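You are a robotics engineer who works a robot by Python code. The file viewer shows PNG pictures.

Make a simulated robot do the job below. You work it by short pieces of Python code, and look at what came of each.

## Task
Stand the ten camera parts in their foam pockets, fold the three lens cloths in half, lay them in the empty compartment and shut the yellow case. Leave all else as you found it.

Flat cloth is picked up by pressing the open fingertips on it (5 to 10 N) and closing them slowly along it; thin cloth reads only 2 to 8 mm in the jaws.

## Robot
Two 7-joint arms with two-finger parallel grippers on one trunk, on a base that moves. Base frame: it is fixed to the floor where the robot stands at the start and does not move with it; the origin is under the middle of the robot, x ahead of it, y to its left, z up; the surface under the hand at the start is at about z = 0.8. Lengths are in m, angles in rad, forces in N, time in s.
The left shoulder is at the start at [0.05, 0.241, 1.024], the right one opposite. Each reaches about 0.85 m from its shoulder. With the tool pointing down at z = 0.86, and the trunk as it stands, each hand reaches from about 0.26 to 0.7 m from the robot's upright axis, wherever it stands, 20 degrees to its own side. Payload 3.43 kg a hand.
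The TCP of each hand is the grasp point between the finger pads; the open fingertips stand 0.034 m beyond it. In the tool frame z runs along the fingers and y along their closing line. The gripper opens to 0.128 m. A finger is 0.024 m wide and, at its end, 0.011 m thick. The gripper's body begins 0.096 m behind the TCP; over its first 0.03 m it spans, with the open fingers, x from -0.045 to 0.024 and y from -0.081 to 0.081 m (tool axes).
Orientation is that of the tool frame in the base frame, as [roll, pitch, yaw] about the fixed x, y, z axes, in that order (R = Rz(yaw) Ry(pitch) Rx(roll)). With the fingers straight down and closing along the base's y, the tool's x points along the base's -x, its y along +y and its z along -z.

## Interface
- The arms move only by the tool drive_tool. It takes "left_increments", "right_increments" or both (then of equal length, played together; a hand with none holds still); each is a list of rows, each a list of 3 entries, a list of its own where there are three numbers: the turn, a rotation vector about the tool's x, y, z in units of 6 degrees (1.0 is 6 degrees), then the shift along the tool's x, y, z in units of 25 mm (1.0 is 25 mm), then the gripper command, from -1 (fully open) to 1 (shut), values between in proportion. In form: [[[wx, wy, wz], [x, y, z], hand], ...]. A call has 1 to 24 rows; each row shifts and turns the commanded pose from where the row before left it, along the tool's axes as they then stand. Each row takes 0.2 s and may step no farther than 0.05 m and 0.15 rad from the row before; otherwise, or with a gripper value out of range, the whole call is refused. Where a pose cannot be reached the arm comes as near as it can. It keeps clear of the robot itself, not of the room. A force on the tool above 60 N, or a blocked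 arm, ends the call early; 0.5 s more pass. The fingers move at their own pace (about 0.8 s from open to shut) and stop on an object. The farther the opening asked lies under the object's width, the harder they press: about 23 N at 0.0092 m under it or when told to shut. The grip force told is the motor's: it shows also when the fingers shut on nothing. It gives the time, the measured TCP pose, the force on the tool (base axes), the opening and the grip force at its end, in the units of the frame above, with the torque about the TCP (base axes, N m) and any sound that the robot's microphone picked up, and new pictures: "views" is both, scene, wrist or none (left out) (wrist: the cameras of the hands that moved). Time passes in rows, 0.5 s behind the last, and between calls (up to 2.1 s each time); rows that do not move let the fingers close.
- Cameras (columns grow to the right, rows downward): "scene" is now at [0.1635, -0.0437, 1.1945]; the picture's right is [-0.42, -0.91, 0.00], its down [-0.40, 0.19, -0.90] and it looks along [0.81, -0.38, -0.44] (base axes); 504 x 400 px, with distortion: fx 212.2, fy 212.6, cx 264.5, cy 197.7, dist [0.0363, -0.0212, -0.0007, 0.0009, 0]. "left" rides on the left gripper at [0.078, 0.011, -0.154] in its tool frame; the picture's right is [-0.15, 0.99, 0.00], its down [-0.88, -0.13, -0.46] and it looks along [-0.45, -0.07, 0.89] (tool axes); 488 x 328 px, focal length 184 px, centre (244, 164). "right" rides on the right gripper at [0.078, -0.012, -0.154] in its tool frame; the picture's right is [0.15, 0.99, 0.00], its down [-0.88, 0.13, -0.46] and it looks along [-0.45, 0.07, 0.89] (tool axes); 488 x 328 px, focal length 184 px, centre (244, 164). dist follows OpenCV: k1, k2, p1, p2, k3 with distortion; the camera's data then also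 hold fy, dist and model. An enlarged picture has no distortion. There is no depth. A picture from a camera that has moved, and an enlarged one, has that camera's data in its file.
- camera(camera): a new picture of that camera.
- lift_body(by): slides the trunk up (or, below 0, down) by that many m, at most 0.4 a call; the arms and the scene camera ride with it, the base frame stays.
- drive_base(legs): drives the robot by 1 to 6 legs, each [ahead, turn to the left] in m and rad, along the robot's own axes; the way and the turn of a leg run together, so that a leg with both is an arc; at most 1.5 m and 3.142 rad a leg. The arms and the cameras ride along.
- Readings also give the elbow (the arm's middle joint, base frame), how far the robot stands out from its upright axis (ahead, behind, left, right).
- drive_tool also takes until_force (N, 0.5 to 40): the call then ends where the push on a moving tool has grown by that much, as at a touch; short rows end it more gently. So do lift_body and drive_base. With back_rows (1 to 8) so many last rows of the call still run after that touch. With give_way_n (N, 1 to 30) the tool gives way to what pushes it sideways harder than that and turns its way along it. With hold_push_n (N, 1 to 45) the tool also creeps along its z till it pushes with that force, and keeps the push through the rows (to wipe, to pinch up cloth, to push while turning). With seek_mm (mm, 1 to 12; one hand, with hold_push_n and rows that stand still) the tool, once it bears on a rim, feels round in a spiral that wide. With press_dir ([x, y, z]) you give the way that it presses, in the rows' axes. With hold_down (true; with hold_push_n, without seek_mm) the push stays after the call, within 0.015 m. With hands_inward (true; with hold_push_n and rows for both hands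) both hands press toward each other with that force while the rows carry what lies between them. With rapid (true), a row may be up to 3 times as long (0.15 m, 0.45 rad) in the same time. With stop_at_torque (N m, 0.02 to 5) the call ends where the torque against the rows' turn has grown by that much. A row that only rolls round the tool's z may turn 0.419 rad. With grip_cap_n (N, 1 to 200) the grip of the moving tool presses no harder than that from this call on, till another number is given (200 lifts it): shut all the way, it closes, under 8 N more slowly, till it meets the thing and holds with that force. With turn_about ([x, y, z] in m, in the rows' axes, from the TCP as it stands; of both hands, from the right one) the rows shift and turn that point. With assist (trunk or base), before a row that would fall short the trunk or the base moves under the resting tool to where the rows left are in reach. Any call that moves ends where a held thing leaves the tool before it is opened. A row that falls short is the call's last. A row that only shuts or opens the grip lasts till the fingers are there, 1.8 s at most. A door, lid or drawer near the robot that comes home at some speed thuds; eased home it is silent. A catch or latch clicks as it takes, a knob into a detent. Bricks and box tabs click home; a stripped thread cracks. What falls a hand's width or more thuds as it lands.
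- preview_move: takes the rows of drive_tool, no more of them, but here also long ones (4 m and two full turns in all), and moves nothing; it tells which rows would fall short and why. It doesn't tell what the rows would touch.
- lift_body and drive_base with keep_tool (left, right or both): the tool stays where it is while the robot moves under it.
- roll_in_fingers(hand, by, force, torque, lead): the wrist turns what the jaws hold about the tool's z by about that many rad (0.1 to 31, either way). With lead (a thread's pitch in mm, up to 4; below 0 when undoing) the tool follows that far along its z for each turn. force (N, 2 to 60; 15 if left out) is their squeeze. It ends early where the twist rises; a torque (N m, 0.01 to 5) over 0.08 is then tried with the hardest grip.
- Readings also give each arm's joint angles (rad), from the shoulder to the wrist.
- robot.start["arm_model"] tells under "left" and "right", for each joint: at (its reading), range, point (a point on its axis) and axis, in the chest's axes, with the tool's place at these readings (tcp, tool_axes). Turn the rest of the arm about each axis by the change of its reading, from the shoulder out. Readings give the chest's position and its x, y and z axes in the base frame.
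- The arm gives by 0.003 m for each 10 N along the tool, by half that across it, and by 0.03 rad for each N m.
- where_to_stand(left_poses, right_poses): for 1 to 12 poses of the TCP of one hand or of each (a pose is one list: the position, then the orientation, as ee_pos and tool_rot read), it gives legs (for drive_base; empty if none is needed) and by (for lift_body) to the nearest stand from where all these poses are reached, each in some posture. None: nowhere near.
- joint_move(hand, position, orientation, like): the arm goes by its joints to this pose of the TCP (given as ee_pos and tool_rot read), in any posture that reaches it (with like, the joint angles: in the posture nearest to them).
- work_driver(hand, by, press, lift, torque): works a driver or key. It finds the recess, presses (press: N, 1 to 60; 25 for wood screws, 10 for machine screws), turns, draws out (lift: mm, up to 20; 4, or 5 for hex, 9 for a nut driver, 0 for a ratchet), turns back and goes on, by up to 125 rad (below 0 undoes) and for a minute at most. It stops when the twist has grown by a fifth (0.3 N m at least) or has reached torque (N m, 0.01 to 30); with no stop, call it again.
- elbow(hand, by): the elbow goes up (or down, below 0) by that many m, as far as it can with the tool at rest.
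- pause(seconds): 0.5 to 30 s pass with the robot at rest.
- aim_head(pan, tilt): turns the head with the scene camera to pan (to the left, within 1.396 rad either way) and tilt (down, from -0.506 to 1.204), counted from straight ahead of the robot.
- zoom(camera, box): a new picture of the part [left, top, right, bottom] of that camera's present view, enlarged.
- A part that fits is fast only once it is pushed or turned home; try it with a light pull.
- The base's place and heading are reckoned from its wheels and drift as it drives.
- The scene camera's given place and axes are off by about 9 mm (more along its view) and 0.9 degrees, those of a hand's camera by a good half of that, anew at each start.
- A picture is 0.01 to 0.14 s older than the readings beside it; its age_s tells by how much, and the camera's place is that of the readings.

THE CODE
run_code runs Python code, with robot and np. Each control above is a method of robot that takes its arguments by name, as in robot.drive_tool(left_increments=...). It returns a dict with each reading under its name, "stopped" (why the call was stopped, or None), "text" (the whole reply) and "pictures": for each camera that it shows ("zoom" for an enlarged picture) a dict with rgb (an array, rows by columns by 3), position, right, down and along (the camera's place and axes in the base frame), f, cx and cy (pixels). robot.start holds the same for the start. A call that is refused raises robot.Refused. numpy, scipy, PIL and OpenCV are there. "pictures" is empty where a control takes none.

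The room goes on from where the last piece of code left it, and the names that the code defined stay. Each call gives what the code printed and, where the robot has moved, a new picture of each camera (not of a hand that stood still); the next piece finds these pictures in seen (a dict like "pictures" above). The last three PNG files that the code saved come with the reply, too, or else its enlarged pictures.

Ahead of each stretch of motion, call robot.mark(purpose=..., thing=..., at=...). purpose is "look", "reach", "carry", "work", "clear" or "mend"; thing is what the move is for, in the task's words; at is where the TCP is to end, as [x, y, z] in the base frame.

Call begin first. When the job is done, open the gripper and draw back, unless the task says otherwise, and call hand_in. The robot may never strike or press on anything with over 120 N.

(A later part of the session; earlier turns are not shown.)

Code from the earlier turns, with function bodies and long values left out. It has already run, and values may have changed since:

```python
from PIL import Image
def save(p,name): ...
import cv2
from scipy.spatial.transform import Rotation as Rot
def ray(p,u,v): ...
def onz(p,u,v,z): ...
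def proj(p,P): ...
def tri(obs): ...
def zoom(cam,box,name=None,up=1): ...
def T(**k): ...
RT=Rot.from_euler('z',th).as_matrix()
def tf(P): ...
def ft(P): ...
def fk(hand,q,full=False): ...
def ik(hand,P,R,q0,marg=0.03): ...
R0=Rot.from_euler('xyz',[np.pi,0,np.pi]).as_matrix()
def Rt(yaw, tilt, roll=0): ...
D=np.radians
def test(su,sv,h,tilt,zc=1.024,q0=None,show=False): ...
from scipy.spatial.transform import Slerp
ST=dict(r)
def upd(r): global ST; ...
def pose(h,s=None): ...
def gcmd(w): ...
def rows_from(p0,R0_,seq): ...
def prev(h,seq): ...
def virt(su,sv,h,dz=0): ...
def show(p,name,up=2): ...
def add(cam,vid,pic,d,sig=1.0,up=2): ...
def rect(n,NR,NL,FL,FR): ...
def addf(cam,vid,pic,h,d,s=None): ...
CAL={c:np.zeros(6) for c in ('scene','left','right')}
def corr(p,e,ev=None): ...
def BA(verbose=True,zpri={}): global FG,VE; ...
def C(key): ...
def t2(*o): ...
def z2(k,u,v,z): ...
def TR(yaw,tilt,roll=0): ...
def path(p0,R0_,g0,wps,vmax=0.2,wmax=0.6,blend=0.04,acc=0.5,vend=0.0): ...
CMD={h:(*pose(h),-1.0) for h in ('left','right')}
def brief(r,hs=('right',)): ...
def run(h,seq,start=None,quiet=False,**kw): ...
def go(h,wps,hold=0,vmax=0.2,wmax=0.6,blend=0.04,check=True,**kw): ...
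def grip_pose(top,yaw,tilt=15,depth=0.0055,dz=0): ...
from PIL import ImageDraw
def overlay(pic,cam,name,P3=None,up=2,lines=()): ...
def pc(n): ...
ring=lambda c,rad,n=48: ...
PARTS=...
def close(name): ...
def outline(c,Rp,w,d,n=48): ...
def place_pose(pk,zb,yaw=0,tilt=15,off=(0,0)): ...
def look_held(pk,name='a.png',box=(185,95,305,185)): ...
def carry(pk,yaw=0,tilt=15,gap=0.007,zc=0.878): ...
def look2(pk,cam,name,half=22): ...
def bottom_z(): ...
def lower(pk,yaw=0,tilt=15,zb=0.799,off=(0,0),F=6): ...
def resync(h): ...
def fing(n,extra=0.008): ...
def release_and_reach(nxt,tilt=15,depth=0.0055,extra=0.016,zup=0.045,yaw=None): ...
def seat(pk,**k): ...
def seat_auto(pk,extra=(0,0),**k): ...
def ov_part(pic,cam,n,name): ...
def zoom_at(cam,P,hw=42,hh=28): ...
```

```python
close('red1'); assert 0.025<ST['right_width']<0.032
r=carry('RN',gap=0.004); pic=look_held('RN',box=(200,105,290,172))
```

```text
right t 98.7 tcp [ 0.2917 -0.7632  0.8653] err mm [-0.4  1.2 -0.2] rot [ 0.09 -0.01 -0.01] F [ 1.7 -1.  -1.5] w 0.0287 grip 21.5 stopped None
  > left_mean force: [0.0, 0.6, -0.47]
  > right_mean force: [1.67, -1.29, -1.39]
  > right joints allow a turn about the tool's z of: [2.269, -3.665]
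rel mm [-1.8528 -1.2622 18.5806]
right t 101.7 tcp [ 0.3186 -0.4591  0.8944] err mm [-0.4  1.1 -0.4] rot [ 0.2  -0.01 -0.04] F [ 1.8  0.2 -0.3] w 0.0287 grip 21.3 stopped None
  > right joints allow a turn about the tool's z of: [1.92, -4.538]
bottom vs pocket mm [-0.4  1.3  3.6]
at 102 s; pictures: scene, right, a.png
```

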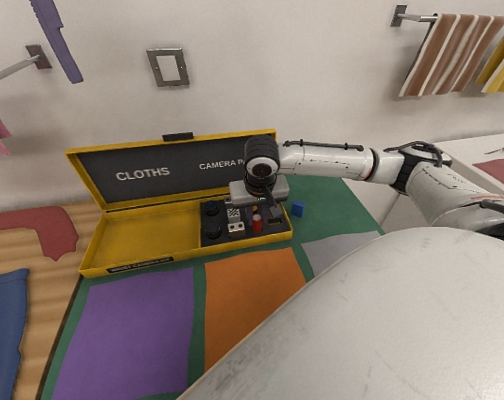

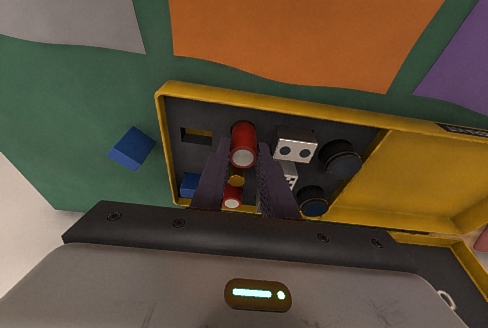

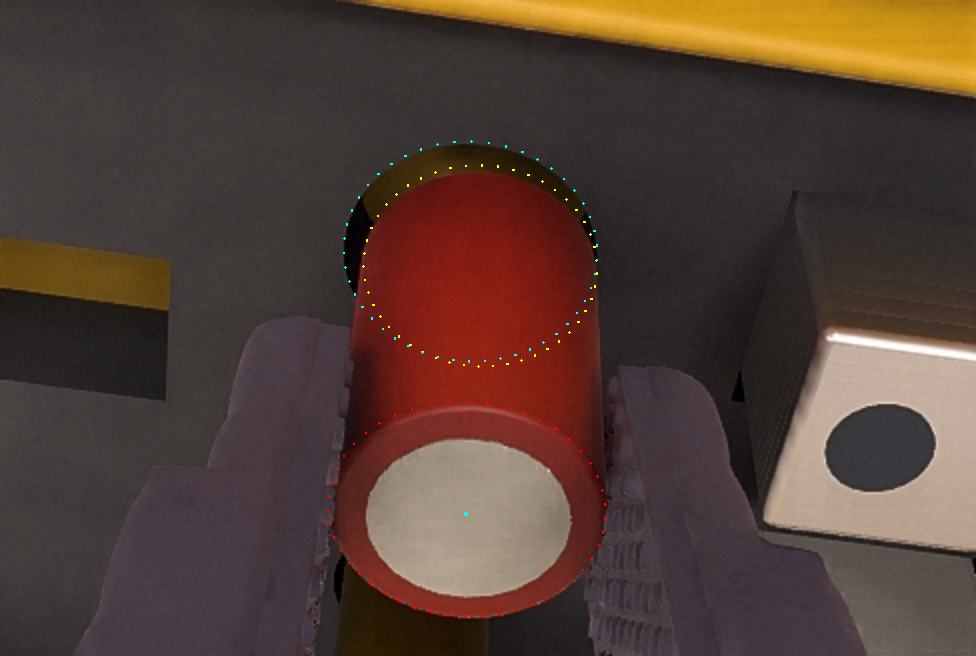

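```python
seat_auto('RN')
PARTS['blu1']['d']=0.019
pic=release_and_reach('blu1',depth=0.0035,extra=0.012)
```

```text
right t 103.7 tcp [ 0.3183 -0.4607  0.8695] err mm [-1.1  0.6  3.9] rot [ 0.09 -0.01 -0.07] F [ 2.9 -0.5  0.3] w 0.0287 grip 21.4 stopped stopped in row 6 (right hand): the force on the tool changed by as much as was asked; the commanded pose now lies on the row's line, as far along as the tool got
  > right joints allow a turn about the tool's z of: [2.094, -4.538]
  > stopped in row 6 (right hand): the force on the tool changed by as much as was asked; the commanded pose now lies on the row's line, as far along as the tool got
bottom [ 0.3249 -0.4607  0.8029] pocket [ 0.3256 -0.4603  0.8242]
released w 0.0357 0.0
right t 106.9 tcp [ 0.3716 -0.6023  0.8689] err mm [-0.4  0.9 -0.8] rot [-0.02  0.29  0.22] F [ 2.6 -0.5 -0.6] w 0.0497 grip 0.0 stopped None
  > right joints allow a turn about the tool's z of: [1.222, -4.712]
at 107 s; pictures: scene, right, a.png
```

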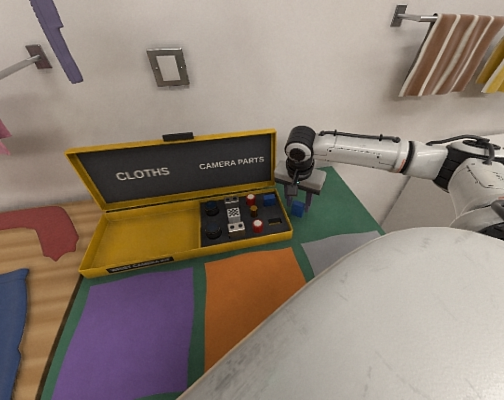

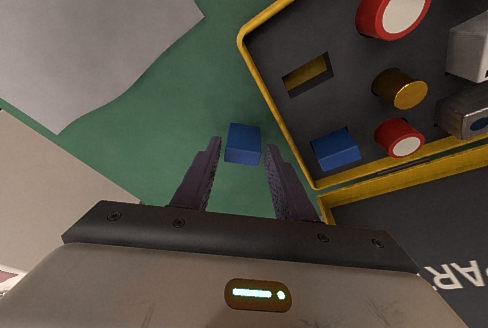

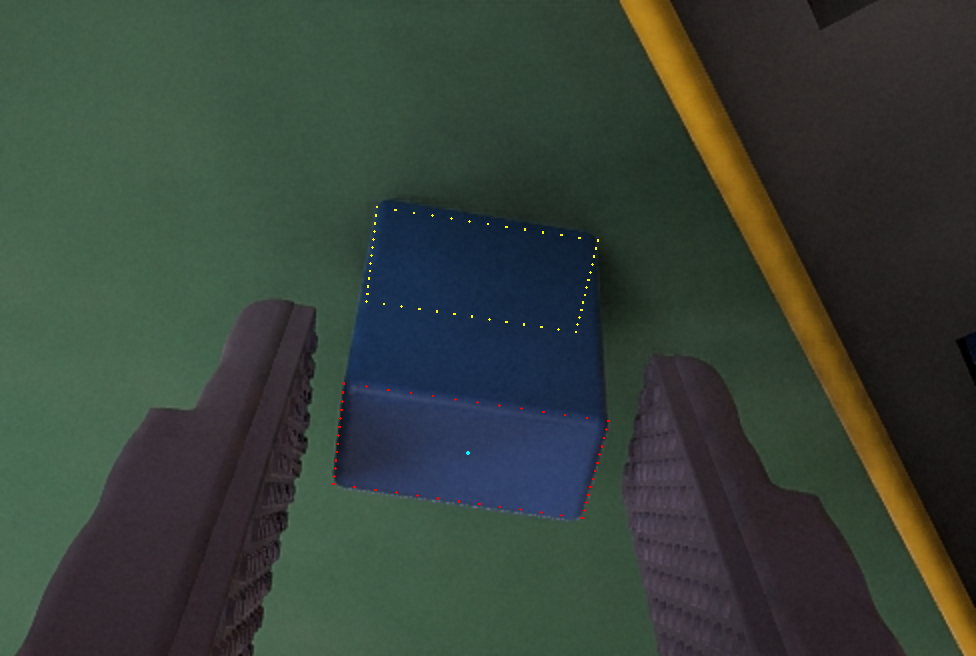

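```python
PARTS['blu1']['top']=PARTS['blu1']['top']+[-0.0004,0.0003,0]
close('blu1'); assert 0.034<ST['right_width']<0.040
r=carry('BN',gap=0.004); pic=look_held('BN',box=(200,105,290,172))
```

```text
right t 107.9 tcp [ 0.3716 -0.6023  0.8691] err mm [-0.4  0.9 -0.6] rot [0.07 0.22 0.25] F [ 2.7 -0.4 -0.1] w 0.0371 grip 22.5 stopped None
  > left_mean force: [-0.73, 0.63, 0.22]
  > right_mean force: [2.43, -1.19, -0.44]
  > right joints allow a turn about the tool's z of: [1.222, -4.712]
rel mm [-1.541  -0.4697 20.1612]
right t 110.6 tcp [ 0.3359 -0.5183  0.8983] err mm [-0.9  1.3 -0.3] rot [0.09 0.28 0.1 ] F [ 3.3  0.7 -1.6] w 0.0371 grip 23.0 stopped None
  > right joints allow a turn about the tool's z of: [1.745, -4.189]
bottom vs pocket mm [-1.2  1.4  3.7]
at 111 s; pictures: scene, right, a.png
```

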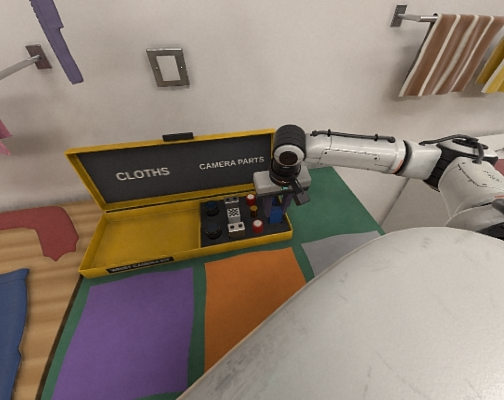

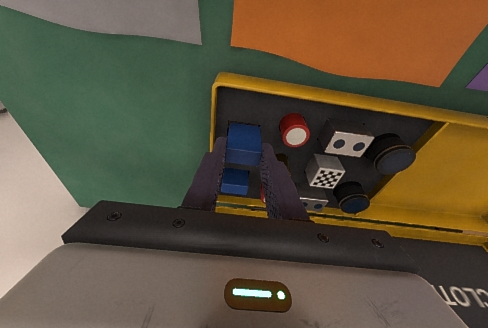

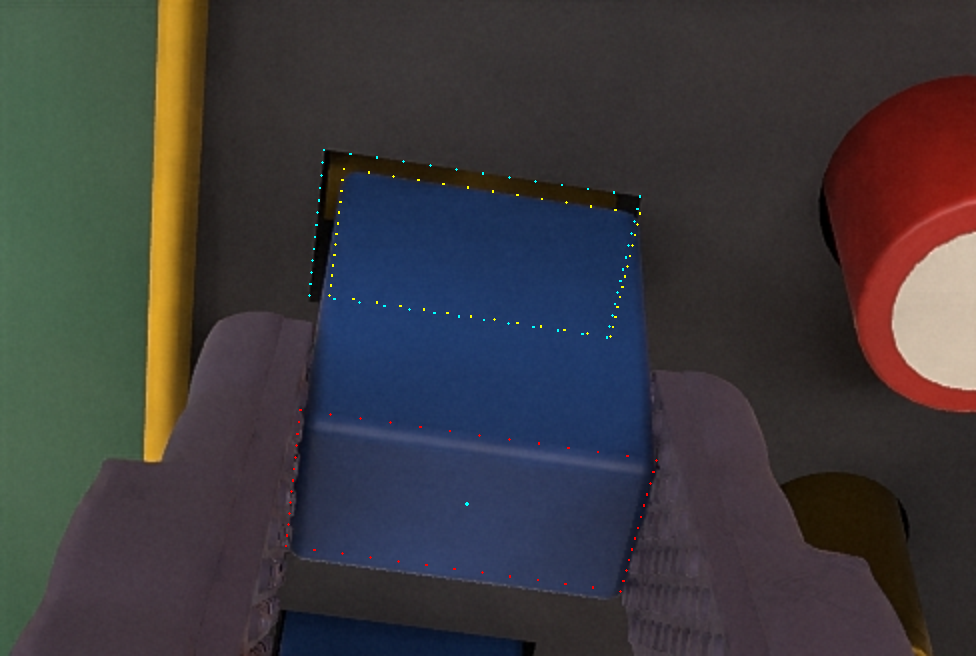

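```python
seat_auto('BN')
c=CMD['right']; g=gcmd(0.044); Pup=ft([0.30,-0.55,1.02])
robot.mark(purpose='clear',thing='camera part in its pocket',at=list(map(float,Pup)))
run('right',[(c[0],c[1],g)],quiet=True); print(ST['right_width'],ST['right_gripper_force']); assert ST['right_gripper_force']<5
r=go('right',[(c[0]+[0,0,0.06],c[1],g),(Pup,c[1],g)],blend=0.03)
a_=zoom('scene',[192,175,300,260],'a.png',2); b_=zoom('left',[110,90,232,172],'b.png',2)
print(r['text'])
```

```text
right t 112.6 tcp [ 0.3365 -0.52    0.8731] err mm [-1.3  0.7  3.7] rot [ 0.09  0.27 -0.01] F [ 3.6  0.4 -0.4] w 0.0371 grip 22.8 stopped stopped in row 6 (right hand): the force on the tool changed by as much as was asked; the commanded pose now lies on the row's line, as far along as the tool got
  > right joints allow a turn about the tool's z of: [2.269, -4.189]
  > stopped in row 6 (right hand): the force on the tool changed by as much as was asked; the commanded pose now lies on the row's line, as far along as the tool got
bottom [ 0.343  -0.5198  0.8027] pocket [ 0.3437 -0.5195  0.8241]
0.0441 0.0
right t 115.3 tcp [ 0.2991 -0.5495  1.0196] err mm [-0.9  0.5 -0.4] rot [-0.02 -0.18  0.07] F [ 1.5 -2.1 -0.9] w 0.0441 grip 0.0 stopped None
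  > right joints allow a turn about the tool's z of: [1.745, -4.189]
time: 115.3
left_ee_pos: [0.6718, -0.1224, 1.3042]
left_tool_rot: [3.14, -0.002, -2.946]
left_force: [-0.8, 0.3, 0.2]
left_moment: [-0.11, -0.3, 0.15]
left_width: 0.1281
left_gripper_force: 0.1
left_joint angles: [2.524, -0.082, -2.103, 0.796, 2.628, -1.895, 0.791]
left_elbow: [0.436, 0.026, 1.428]
right_ee_pos: [0.6915, -0.4987, 1.0196]
right_tool_rot: [3.142, 0.265, 2.871]
right_force: [0.9, -2.4, -0.9]
right_moment: [0.3, 0.27, 0.18]
right_width: 0.0441
right_gripper_force: 0.0
right_joint angles: [1.038, 1.337, -0.745, 2.229, 1.4, -1.808, 1.248]
right_elbow: [0.473, -0.719, 1.153]
right joints allow a turn about the tool's z of: [1.745, -4.189]
trunk travel left (down, up): [-0.355, 0.046]
robot x, y, heading: [0.2412, -0.2152, 0.19]
stands out: [0.49, 0.28, 0.3, 0.61]
chest position: [0.2414, -0.2145, 1.1837]
chest axes: [[0.9816, 0.191, 0.0], [-0.191, 0.9816, 0.0], [0.0, 0.0, 1.0]]
head pan, tilt: [-0.681, 0.752]
at 115 s; pictures: scene, right, a.png, b.png
```

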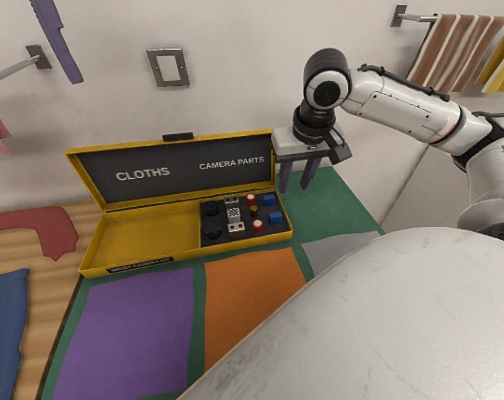

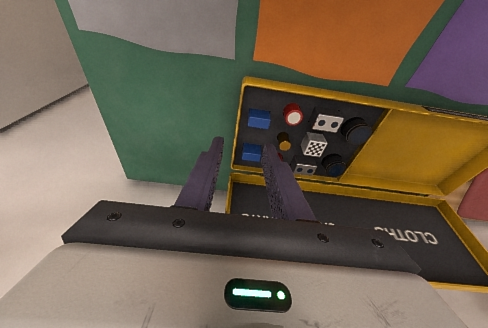

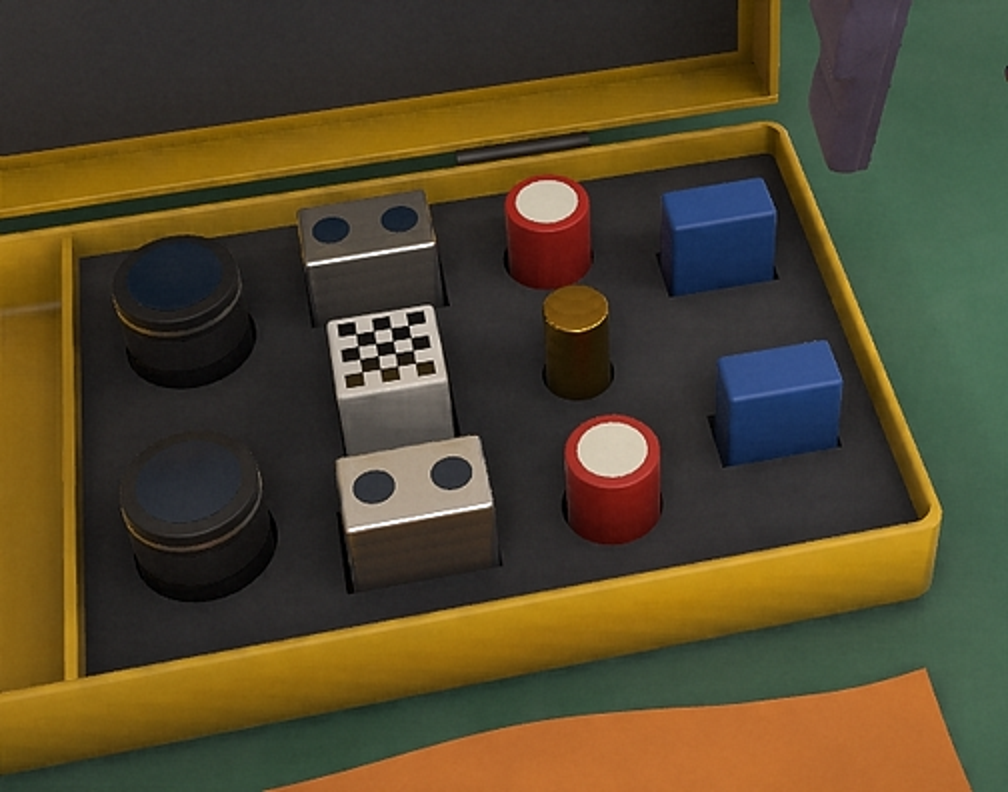

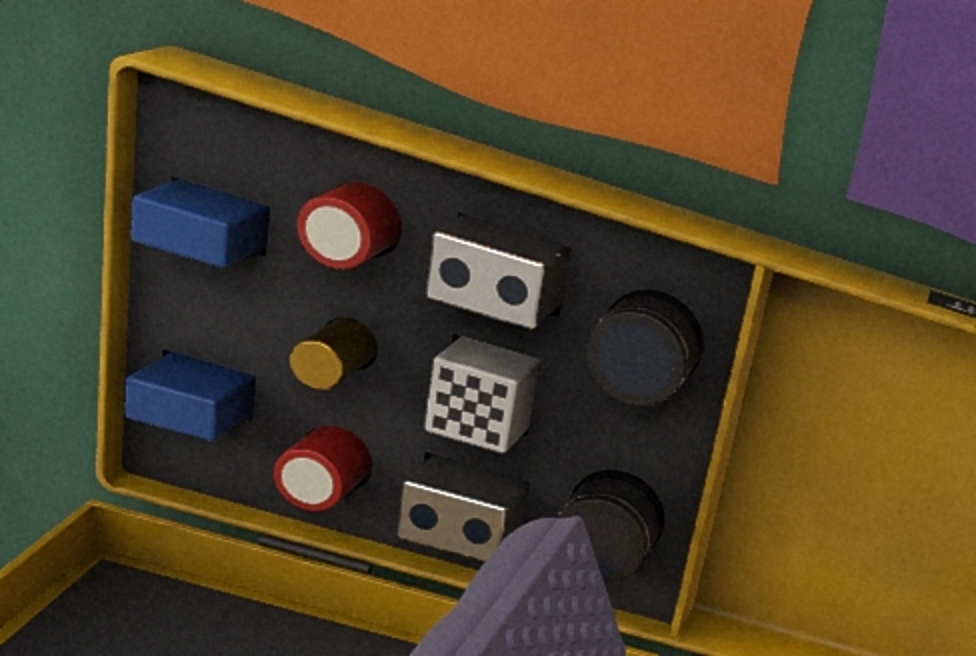

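```python
def tiles(cam,boxes): return [corr(zoom(cam,b),CAL[cam]) for b in boxes]
def ortho(pics,z,u0,u1,v0,v1,res=0.001):
    us=np.arange(u1,u0,-res)-res/2; vs=np.arange(v1,v0,-res)-res/2
    U,Vv=np.meshgrid(us,vs,indexing='ij'); P=ft(np.stack([U,Vv,np.full_like(U,z)],-1).reshape(-1,3))
    out=np.zeros(U.shape+(3,),np.uint8)
    for q in pics:
        uv=(proj(q,P)-0.5).reshape(U.shape+(2,)).astype(np.float32); h,w=q['rgb'].shape[:2]
        ok=(uv[...,0]>=0)&(uv[...,0]<w-1)&(uv[...,1]>=0)&(uv[...,1]<h-1)&(((P-q['position'])@q['along']).reshape(U.shape)>0)
        im=cv2.remap(q['rgb'],uv[...,0],uv[...,1],cv2.INTER_LINEAR); out[ok]=im[ok]
    return out,(u1,v1,res)
def grid(out,meta,name,step=0.05):
    u1,v1,res=meta; im=Image.fromarray(out); d=ImageDraw.Draw(im)
    for u in np.arange(np.floor(u1/step)*step,u1-out.shape[0]*res,-step):
        y=(u1-u)/res; d.text((2,y-10),'%.2f'%u,fill=(255,255,255))
        for v in np.arange(np.floor(v1/step)*step,v1-out.shape[1]*res,-step):
            x=(v1-v)/res; d.line([x-3,y,x+3,y],fill=(255,255,255)); d.line([x,y-3,x,y+3],fill=(255,255,255))
    for v in np.arange(np.floor(v1/step)*step,v1-out.shape[1]*res,-step): d.text(((v1-v)/res+2,2),'%.2f'%v,fill=(255,255,255))
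    im.save(name)
TL=tiles('left',[[10,0,190,121],[110,0,290,121],[180,20,360,141],[170,100,350,221]])
o,m=ortho(TL,0.801,-0.03,0.52,-0.87,0.05,0.001); grid(o,m,'a.png')
o2,m2=ortho(TL,0.836,0.25,0.55,-0.35,0.05,0.0005); grid(o2,m2,'b.png')
_=zoom('left',[135,75,217,130],'c.png',2)
```

```text
at 115 s; pictures: a.png, b.png, c.png
```

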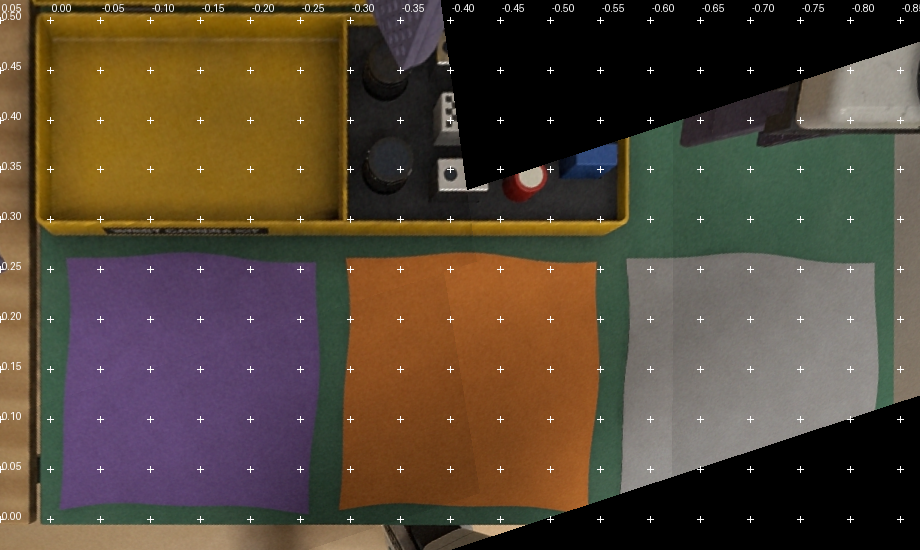

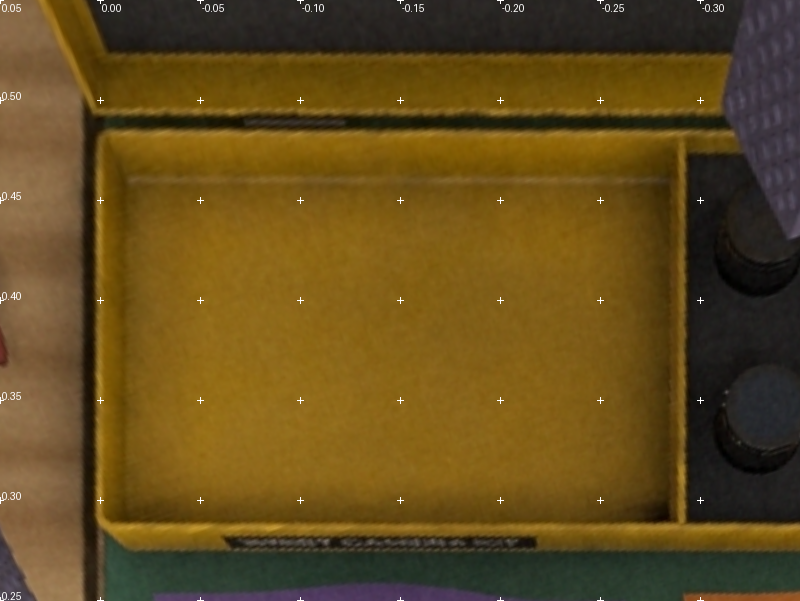

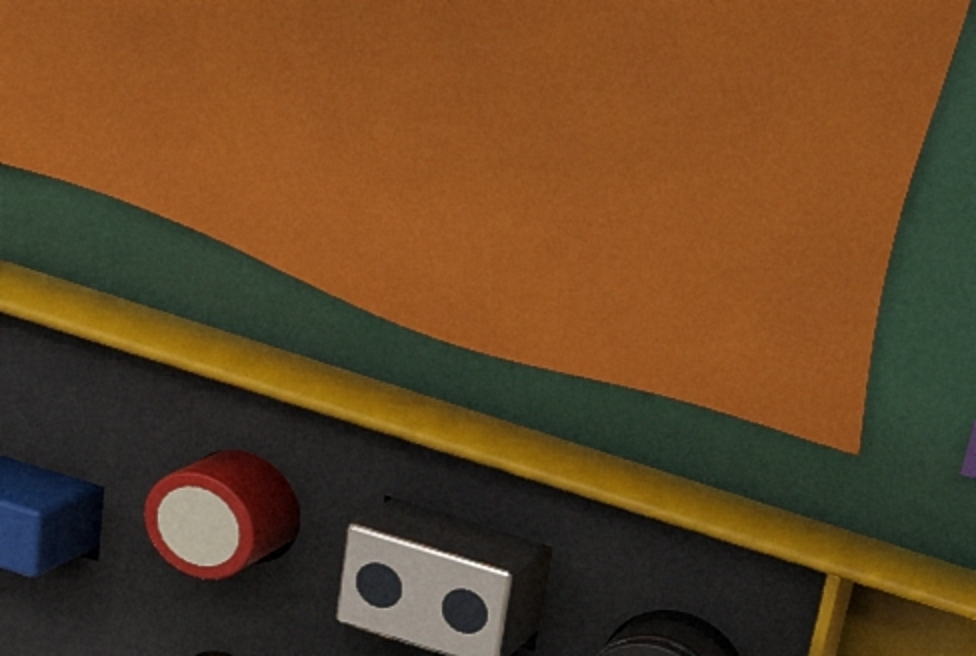

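```python
def cloth_stats(o,m,seed):
    u1,v1,res=m; im=cv2.GaussianBlur(o,(3,3),0).astype(float); s=im.sum(2)+1e-6
    green=(im[...,1]-im[...,0])/s>0.035; mask=(~green)&(s>30)
    n,lab=cv2.connectedComponents(cv2.morphologyEx(mask.astype(np.uint8),cv2.MORPH_OPEN,np.ones((3,3))))
    M=lab==lab[int((u1-seed[0])/res),int((v1-seed[1])/res)]
    row=M[int((u1-seed[0])/res)]; xs=np.where(row)[0]; vl,vr=v1-xs[0]*res,v1-(xs[-1]+1)*res
    out=[]
    for v in np.linspace(vl-0.025,vr+0.025,5):
        ys=np.where(M[:,int((v1-v)/res)])[0]; out.append((v,u1-(ys[-1]+1)*res,u1-ys[0]*res))
    out=np.array(out); print('v at midline',round(vl,4),round(vr,4)); print(np.c_[out,out[:,1:].mean(1),out[:,2]-out[:,1]])
for sd in [(0.135,-0.14),(0.135,-0.42),(0.135,-0.7)]: cloth_stats(o,m,sd)
def CR(h,tilt=0,yaw=0,lean=0):
    s=1 if h=='right' else -1
    return RT@Rot.from_euler('z',D(yaw)).as_matrix()@Rot.from_euler('y',-D(tilt)).as_matrix()@Rot.from_euler('z',s*np.pi/2).as_matrix()@Rot.from_euler('y',-D(lean)).as_matrix()@R0
def tip(h,u,v,z,tilt=0,yaw=0,lean=0):
    R=CR(h,tilt,yaw,lean); return ft([u,v,z])-0.034*R[:,2],R
def prev2(seqs,start=None):
    kw={h+'_increments':rows_from(*CMD[h][:2],s) for h,s in seqs.items()}
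    return robot.preview_move(**kw)['text']
CMD['left']=(*pose('left'),-1.0)
for vc in (-0.142,-0.422):
  for tl in (30,40):
    S={}
    for h,s in (('left',1),('right',-1)):
        S[h]=[(*tip(h,u,v+s*0.1,z,t),0) for u,v,z,t in [(0.135,vc,0.90,0),(0.135,vc,0.80,0),(0.135,vc,0.97,0),(0.30,-0.1455,0.97,tl),(0.45,-0.1455,0.95,tl),(0.45,-0.1455,0.91,tl),(0.335,-0.1455,0.825,30),(0.28,-0.1455,0.93,30)]]
    print(vc,tl,prev2(S))
```

```text
v at midline -0.015 -0.269
[[-0.04    0.014   0.263   0.1385  0.249 ]
 [-0.091   0.016   0.265   0.1405  0.249 ]
 [-0.142   0.013   0.269   0.141   0.256 ]
 [-0.193   0.013   0.262   0.1375  0.249 ]
 [-0.244   0.007   0.258   0.1325  0.251 ]]
v at midline -0.293 -0.55
[[-0.318   0.013   0.264   0.1385  0.251 ]
 [-0.3698  0.015   0.266   0.1405  0.251 ]
 [-0.4215  0.012   0.269   0.1405  0.257 ]
 [-0.4732  0.012   0.263   0.1375  0.251 ]
 [-0.525   0.01    0.259   0.1345  0.249 ]]
v at midline -0.574 -0.828
[[-0.599   0.035   0.262   0.1485  0.227 ]
 [-0.65    0.051   0.264   0.1575  0.213 ]
 [-0.701   0.068   0.267   0.1675  0.199 ]
 [-0.752   0.085   0.261   0.173   0.176 ]
 [-0.803   0.102   0.257   0.1795  0.155 ]]
-0.142 30 every row is in reach
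-0.142 40 every row is in reach
-0.422 30 right hand would fall short: row 1, 2, 3, 4 (row 1: joint 4 at its end (1 is at the shoulder); short by 0.048 m and 0.384 rad; another posture of the arm reaches the last pose; with assist the robot looks for a place from which the rows are in reach)
-0.422 40 right hand would fall short: row 1, 2, 3, 4 (row 1: joint 4 at its end (1 is at the shoulder); short by 0.048 m and 0.384 rad; another posture of the arm reaches the last pose; with assist the robot looks for a place from which the rows are in reach)
at 115 s; pictures: scene
```

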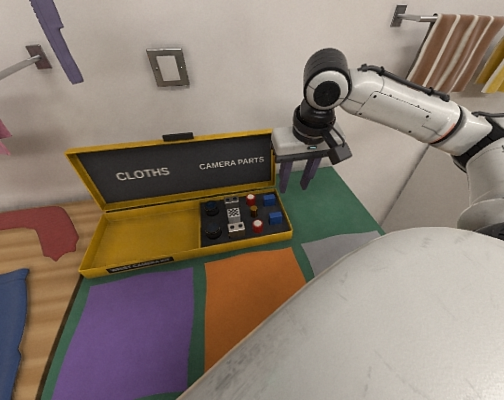

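```python
def resample(seq,start,N):
    L=[start]+list(seq); n=len(seq); t=np.arange(1,N+1)*n/N
    P=np.array([x[0] for x in L]); Rs=Slerp(range(n+1),Rot.from_matrix([x[1] for x in L]))(np.clip(t,0,n)).as_matrix()
    return [(np.array([np.interp(x,range(n+1),P[:,k]) for k in range(3)]),Rs[i],L[min(n,int(np.ceil(x-1e-9)))][2]) for i,x in enumerate(t)]
def run2(S,check=True,**kw):
    N=len(S['left'])
    for i in range(0,N,24):
        R_={h+'_increments':rows_from(*CMD[h][:2],S[h][i:i+24]) for h in S}
        if check:
            t=robot.preview_move(**R_)['text']
            if 'every row is in reach' not in t: raise Exception(t)
        r=upd(robot.drive_tool(**R_,**kw))
        for h in S: CMD[h]=S[h][min(i+24,N)-1]
        if r['stopped']: break
    brief(r,('left',)); brief({**r,'text':''},('right',)); return r
def plan2(W,**k):
    S={h:path(*CMD[h],W[h],**k) for h in W}; N=max(len(s) for s in S.values())
    return {h:resample(S[h],CMD[h],N) for h in S}
def pair(u,v,z,tilt=0,yaw=0,half=0.101):
    return {h:tip(h,u-s*half*np.sin(D(yaw)),v+s*half*np.cos(D(yaw)),z,tilt,yaw) for h,s in (('left',1),('right',-1))}
def wp2(*L): return {h:[(*p[h],g) for p,g in L] for h in ('left','right')}
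GO=gcmd(0.05)
A=pair(0.1375,-0.142,0.86,0,-1.4); B=pair(0.1375,-0.142,0.806,0,-1.4)
S=plan2(wp2((A,GO),(B,GO)),blend=0.03,wmax=0.65)
print(len(S['left']),prev2({h:S[h][:24] for h in S}))
robot.mark(purpose='reach',thing='purple lens cloth',at=list(map(float,B['right'][0])))
r=run2(S)
print(r['left_joint angles'],r['right_joint angles'],r['left_elbow'],r['right_elbow'])
```

```text
20 every row is in reach
left t 119.8 tcp [ 0.1401 -0.0414  0.8397] err mm [ 0.1 -0.4 -0.3] rot [-0.29 -0.08 -0.14] F [-1.2  0.1  0.4] w 0.05 grip 0.1 stopped None
  > left joints allow a turn about the tool's z of: [1.92, -4.014]
  > right joints allow a turn about the tool's z of: [2.793, -3.491]
right t 119.8 tcp [ 0.1332 -0.2427  0.8403] err mm [-1.8  0.2  0.3] rot [-0.11  0.21  0.18] F [ 1.6  0.  -0.1] w 0.05 grip 0.1 stopped None
  > 
[1.754, 0.511, -2.18, 1.648, 1.716, -1.044, -1.016] [1.164, 0.297, -1.473, 1.796, 1.189, -1.632, 0.384] [0.489, 0.219, 1.223] [0.623, -0.459, 1.0661]
at 120 s; pictures: scene, right, left
```

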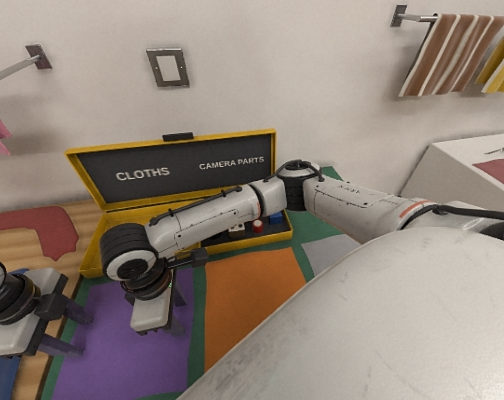

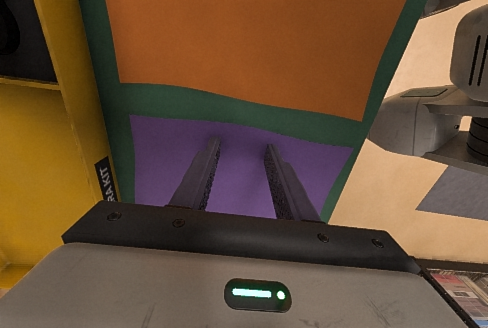

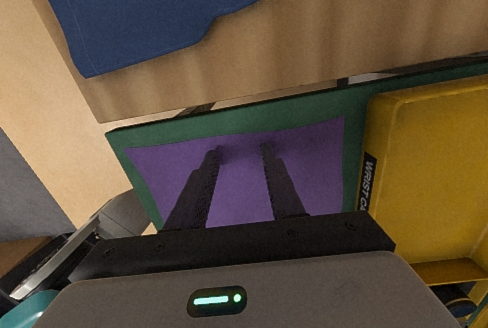

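```python
def pinch(w0=0.05,push=7):
    gs=[gcmd(w0)]*5+[gcmd(w) for w in np.arange(w0-0.005,0.004,-0.005)]+[1.0]*3
    rows=[[[0,0,0],[0,0,0],g] for g in gs]
    r=upd(robot.drive_tool(left_increments=rows,right_increments=rows,hold_push_n=push))
    for h in ('left','right'):
        CMD[h]=(CMD[h][0],CMD[h][1],1.0)
    brief(r,('left','right')); return r
robot.mark(purpose='work',thing='purple lens cloth: pinch up the fold line',at=list(map(float,CMD['right'][0]-[0,0,0.006])))
r=pinch()
_=zoom('left',[160,100,330,214],'a.png',2); _=zoom('right',[160,100,330,214],'b.png',2); _=zoom('scene',[20,260,220,400],'c.png',2)
```

```text
left t 130.2 tcp [ 0.1408 -0.0416  0.8353] err mm [ 0.8 -0.6 -4.7] rot [-0.   -0.09 -0.14] F [-2.6 -0.7  9. ] w 0.0024 grip 22.8 stopped None
right t 130.2 tcp [ 0.1318 -0.2423  0.8358] err mm [-3.2  0.7 -4.2] rot [-0.   -0.02  0.07] F [0.9 0.5 5.7] w 0.0059 grip 3.3 stopped None
  > left_mean force: [-2.23, 0.1, 6.62]
  > right_mean force: [1.26, -0.32, 6.71]
  > left joints allow a turn about the tool's z of: [1.92, -4.014]
  > right joints allow a turn about the tool's z of: [2.793, -3.491]
at 130 s; pictures: scene, right, left, a.png, b.png, c.png
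```

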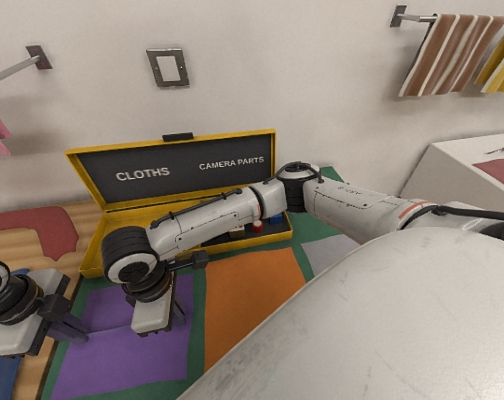

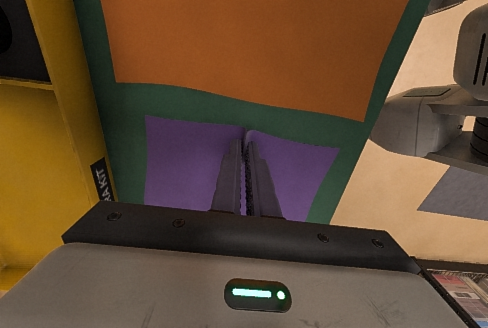

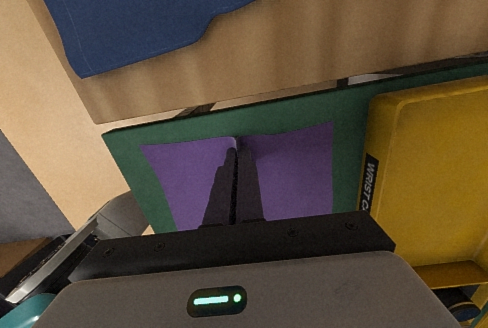

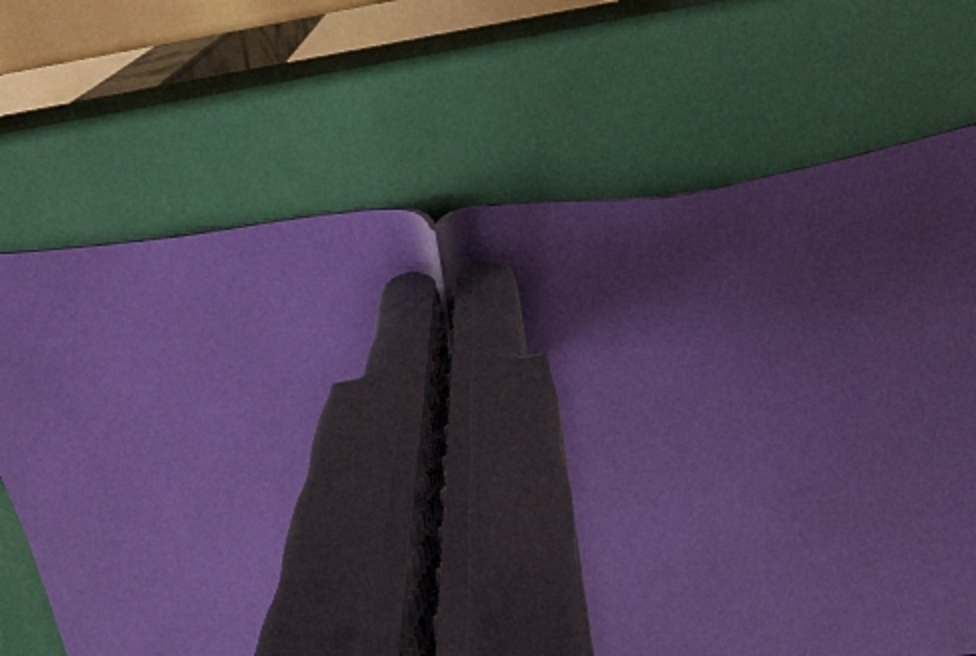

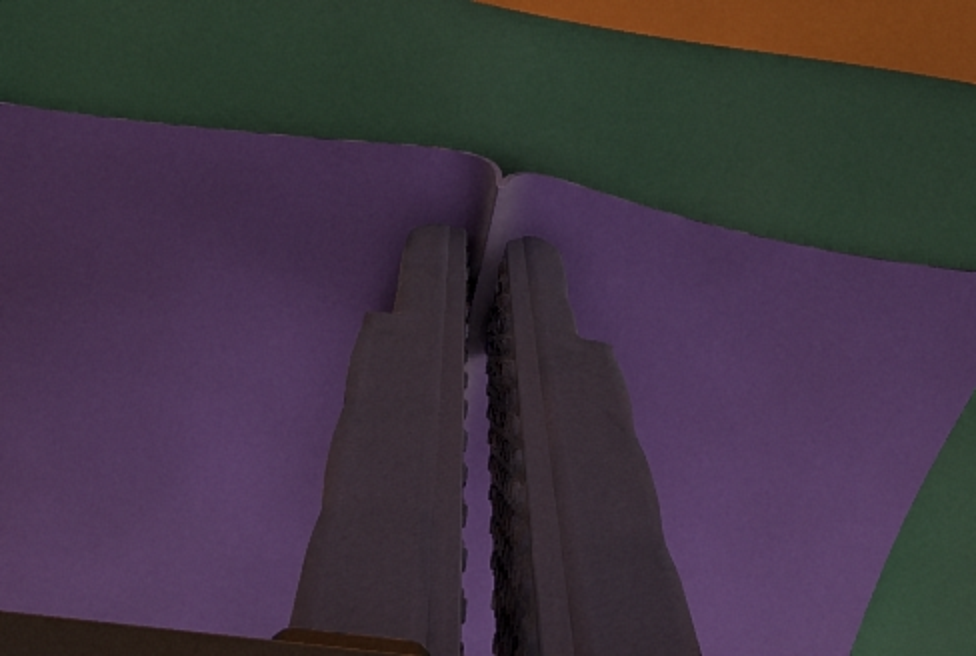

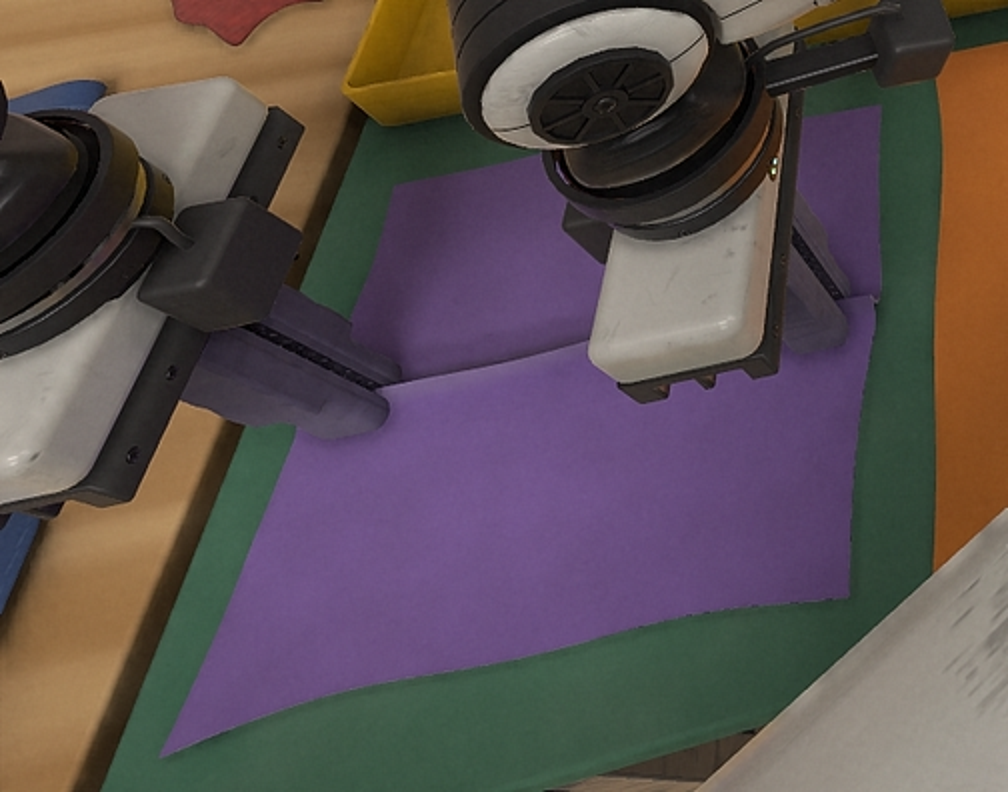

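```python
rows=[[[0,0,0],[0,0,0],1.0]]*2
r=upd(robot.drive_tool(left_increments=rows,right_increments=rows)); brief(r,('left','right'))
```

```text
left t 130.7 tcp [ 0.1408 -0.0417  0.8353] err mm [ 0.8 -0.7 -4.7] rot [-0.   -0.09 -0.14] F [-2.5 -0.5  8.4] w 0.0024 grip 23.1 stopped None
right t 130.7 tcp [ 0.1318 -0.2423  0.8358] err mm [-3.2  0.7 -4.2] rot [ 0.11 -0.09  0.19] F [1.2 0.2 6. ] w 0.0059 grip 3.2 stopped None
  > left_mean force: [-2.47, 0.04, 8.31]
  > right_mean force: [1.12, -0.15, 5.95]
  > left joints allow a turn about the tool's z of: [1.92, -4.014]
  > right joints allow a turn about the tool's z of: [2.793, -3.491]
at 131 s; pictures: scene
```

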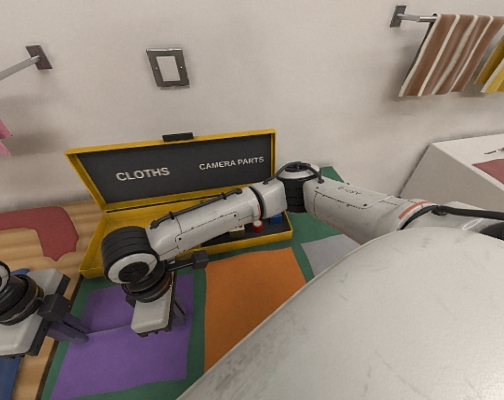

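```python
robot.mark(purpose='mend',thing='purple lens cloth: right pinch',at=list(map(float,pose('right')[0])))
r=upd(robot.drive_tool(right_increments=[[[0,0,0],[0,0,0],g] for g in (gcmd(0.010),1.0,1.0)])); brief(r,('left','right'))
```

```text
left t 136.9 tcp [ 0.1408 -0.0417  0.8353] err mm [ 0.8 -0.7 -4.7] rot [-0.   -0.09 -0.14] F [-2.9 -0.5  8.9] w 0.0024 grip 23.0 stopped None
right t 136.9 tcp [ 0.1317 -0.2423  0.836 ] err mm [-3.3  0.7 -4. ] rot [-0.   -0.09  0.07] F [1.9 1.7 2. ] w 0.0028 grip 9.5 stopped None
  > left_mean force: [-2.86, 0.16, 8.82]
  > right_mean force: [1.96, 0.87, 1.87]
  > right joints allow a turn about the tool's z of: [2.793, -3.491]
at 137 s; pictures: scene, right
```

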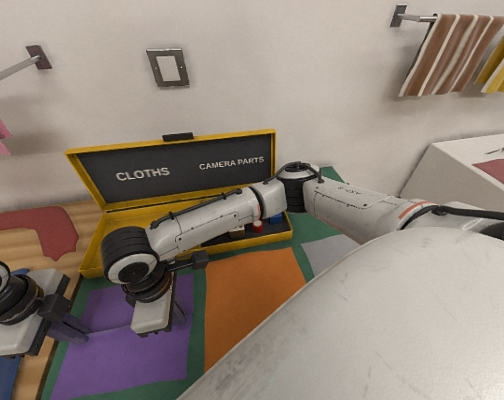

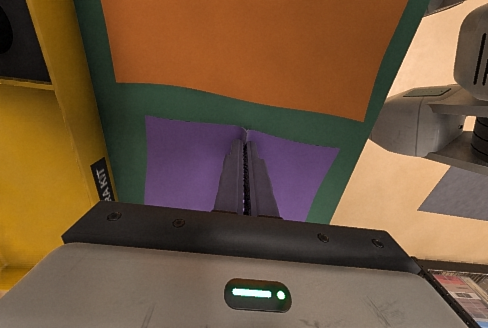

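```python
def sync_meas(dz=0):
    for h in ('left','right'):
        p,R=pose(h); CMD[h]=(np.r_[CMD[h][0][:2],p[2]+dz],CMD[h][1],CMD[h][2])
sync_meas(-0.001)
A=pair(0.1375,-0.142,0.90,0,-1.0,0.1015); B=pair(0.19,-0.1455,0.965,12,0,0.102)
robot.mark(purpose='work',thing='purple lens cloth: fold in half',at=list(map(float,B['right'][0])))
r=run2(plan2(wp2((A,1.0),(B,1.0)),vmax=0.1,blend=0.03))
_=zoom('scene',[20,200,240,400],'c.png',2)
```

```text
left t 139.4 tcp [ 0.1835 -0.0439  0.9944] err mm [ 0.6 -0.4 -3.9] rot [-0.23  0.28 -0.33] F [-0.6 -0.7 -0.2] w 0.0024 grip 22.8 stopped None
  > left joints allow a turn about the tool's z of: [1.92, -4.189]
  > right joints allow a turn about the tool's z of: [2.618, -3.316]
right t 139.4 tcp [ 0.1813 -0.2469  0.9955] err mm [-1.6  0.6 -2.8] rot [-0.12  0.51  0.16] F [ 2.   0.7 -0.8] w 0.0028 grip 10.0 stopped None
  >
at 140 s; pictures: scene, right, left, c.png
```

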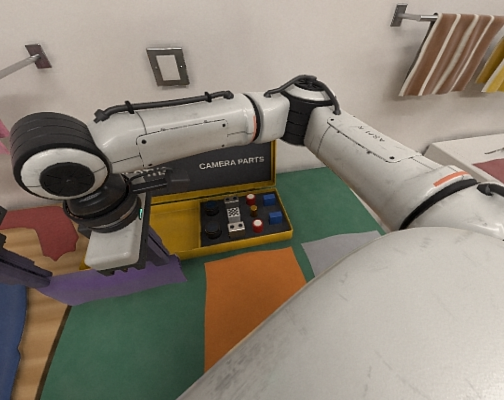

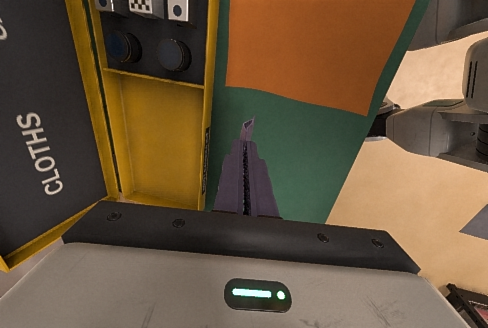

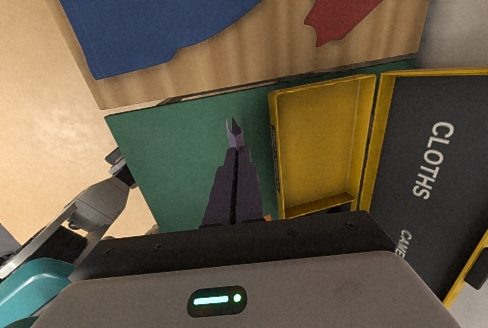

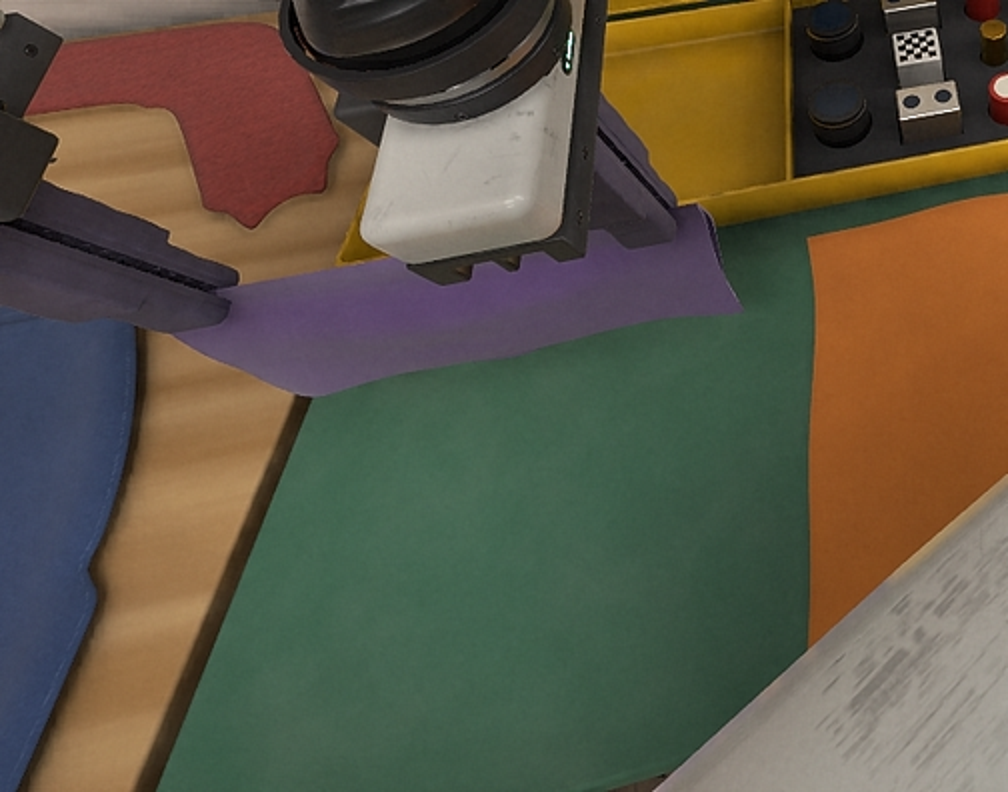

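```python
def fixcmd():
    for h in ('left','right'):
        p,R=pose(h); e=p-CMD[h][0]; CMD[h]=(CMD[h][0]+[0,0,e[2]+0.0003],CMD[h][1],CMD[h][2])
fixcmd()
hl=zoom('left',[195,105,277,160],'a.png',2); hr=zoom('right',[205,105,287,160],'b.png',2); hs=zoom('scene',[30,240,200,330],'c.png',2)
```

```text
at 141 s; pictures: a.png, b.png, c.png
```

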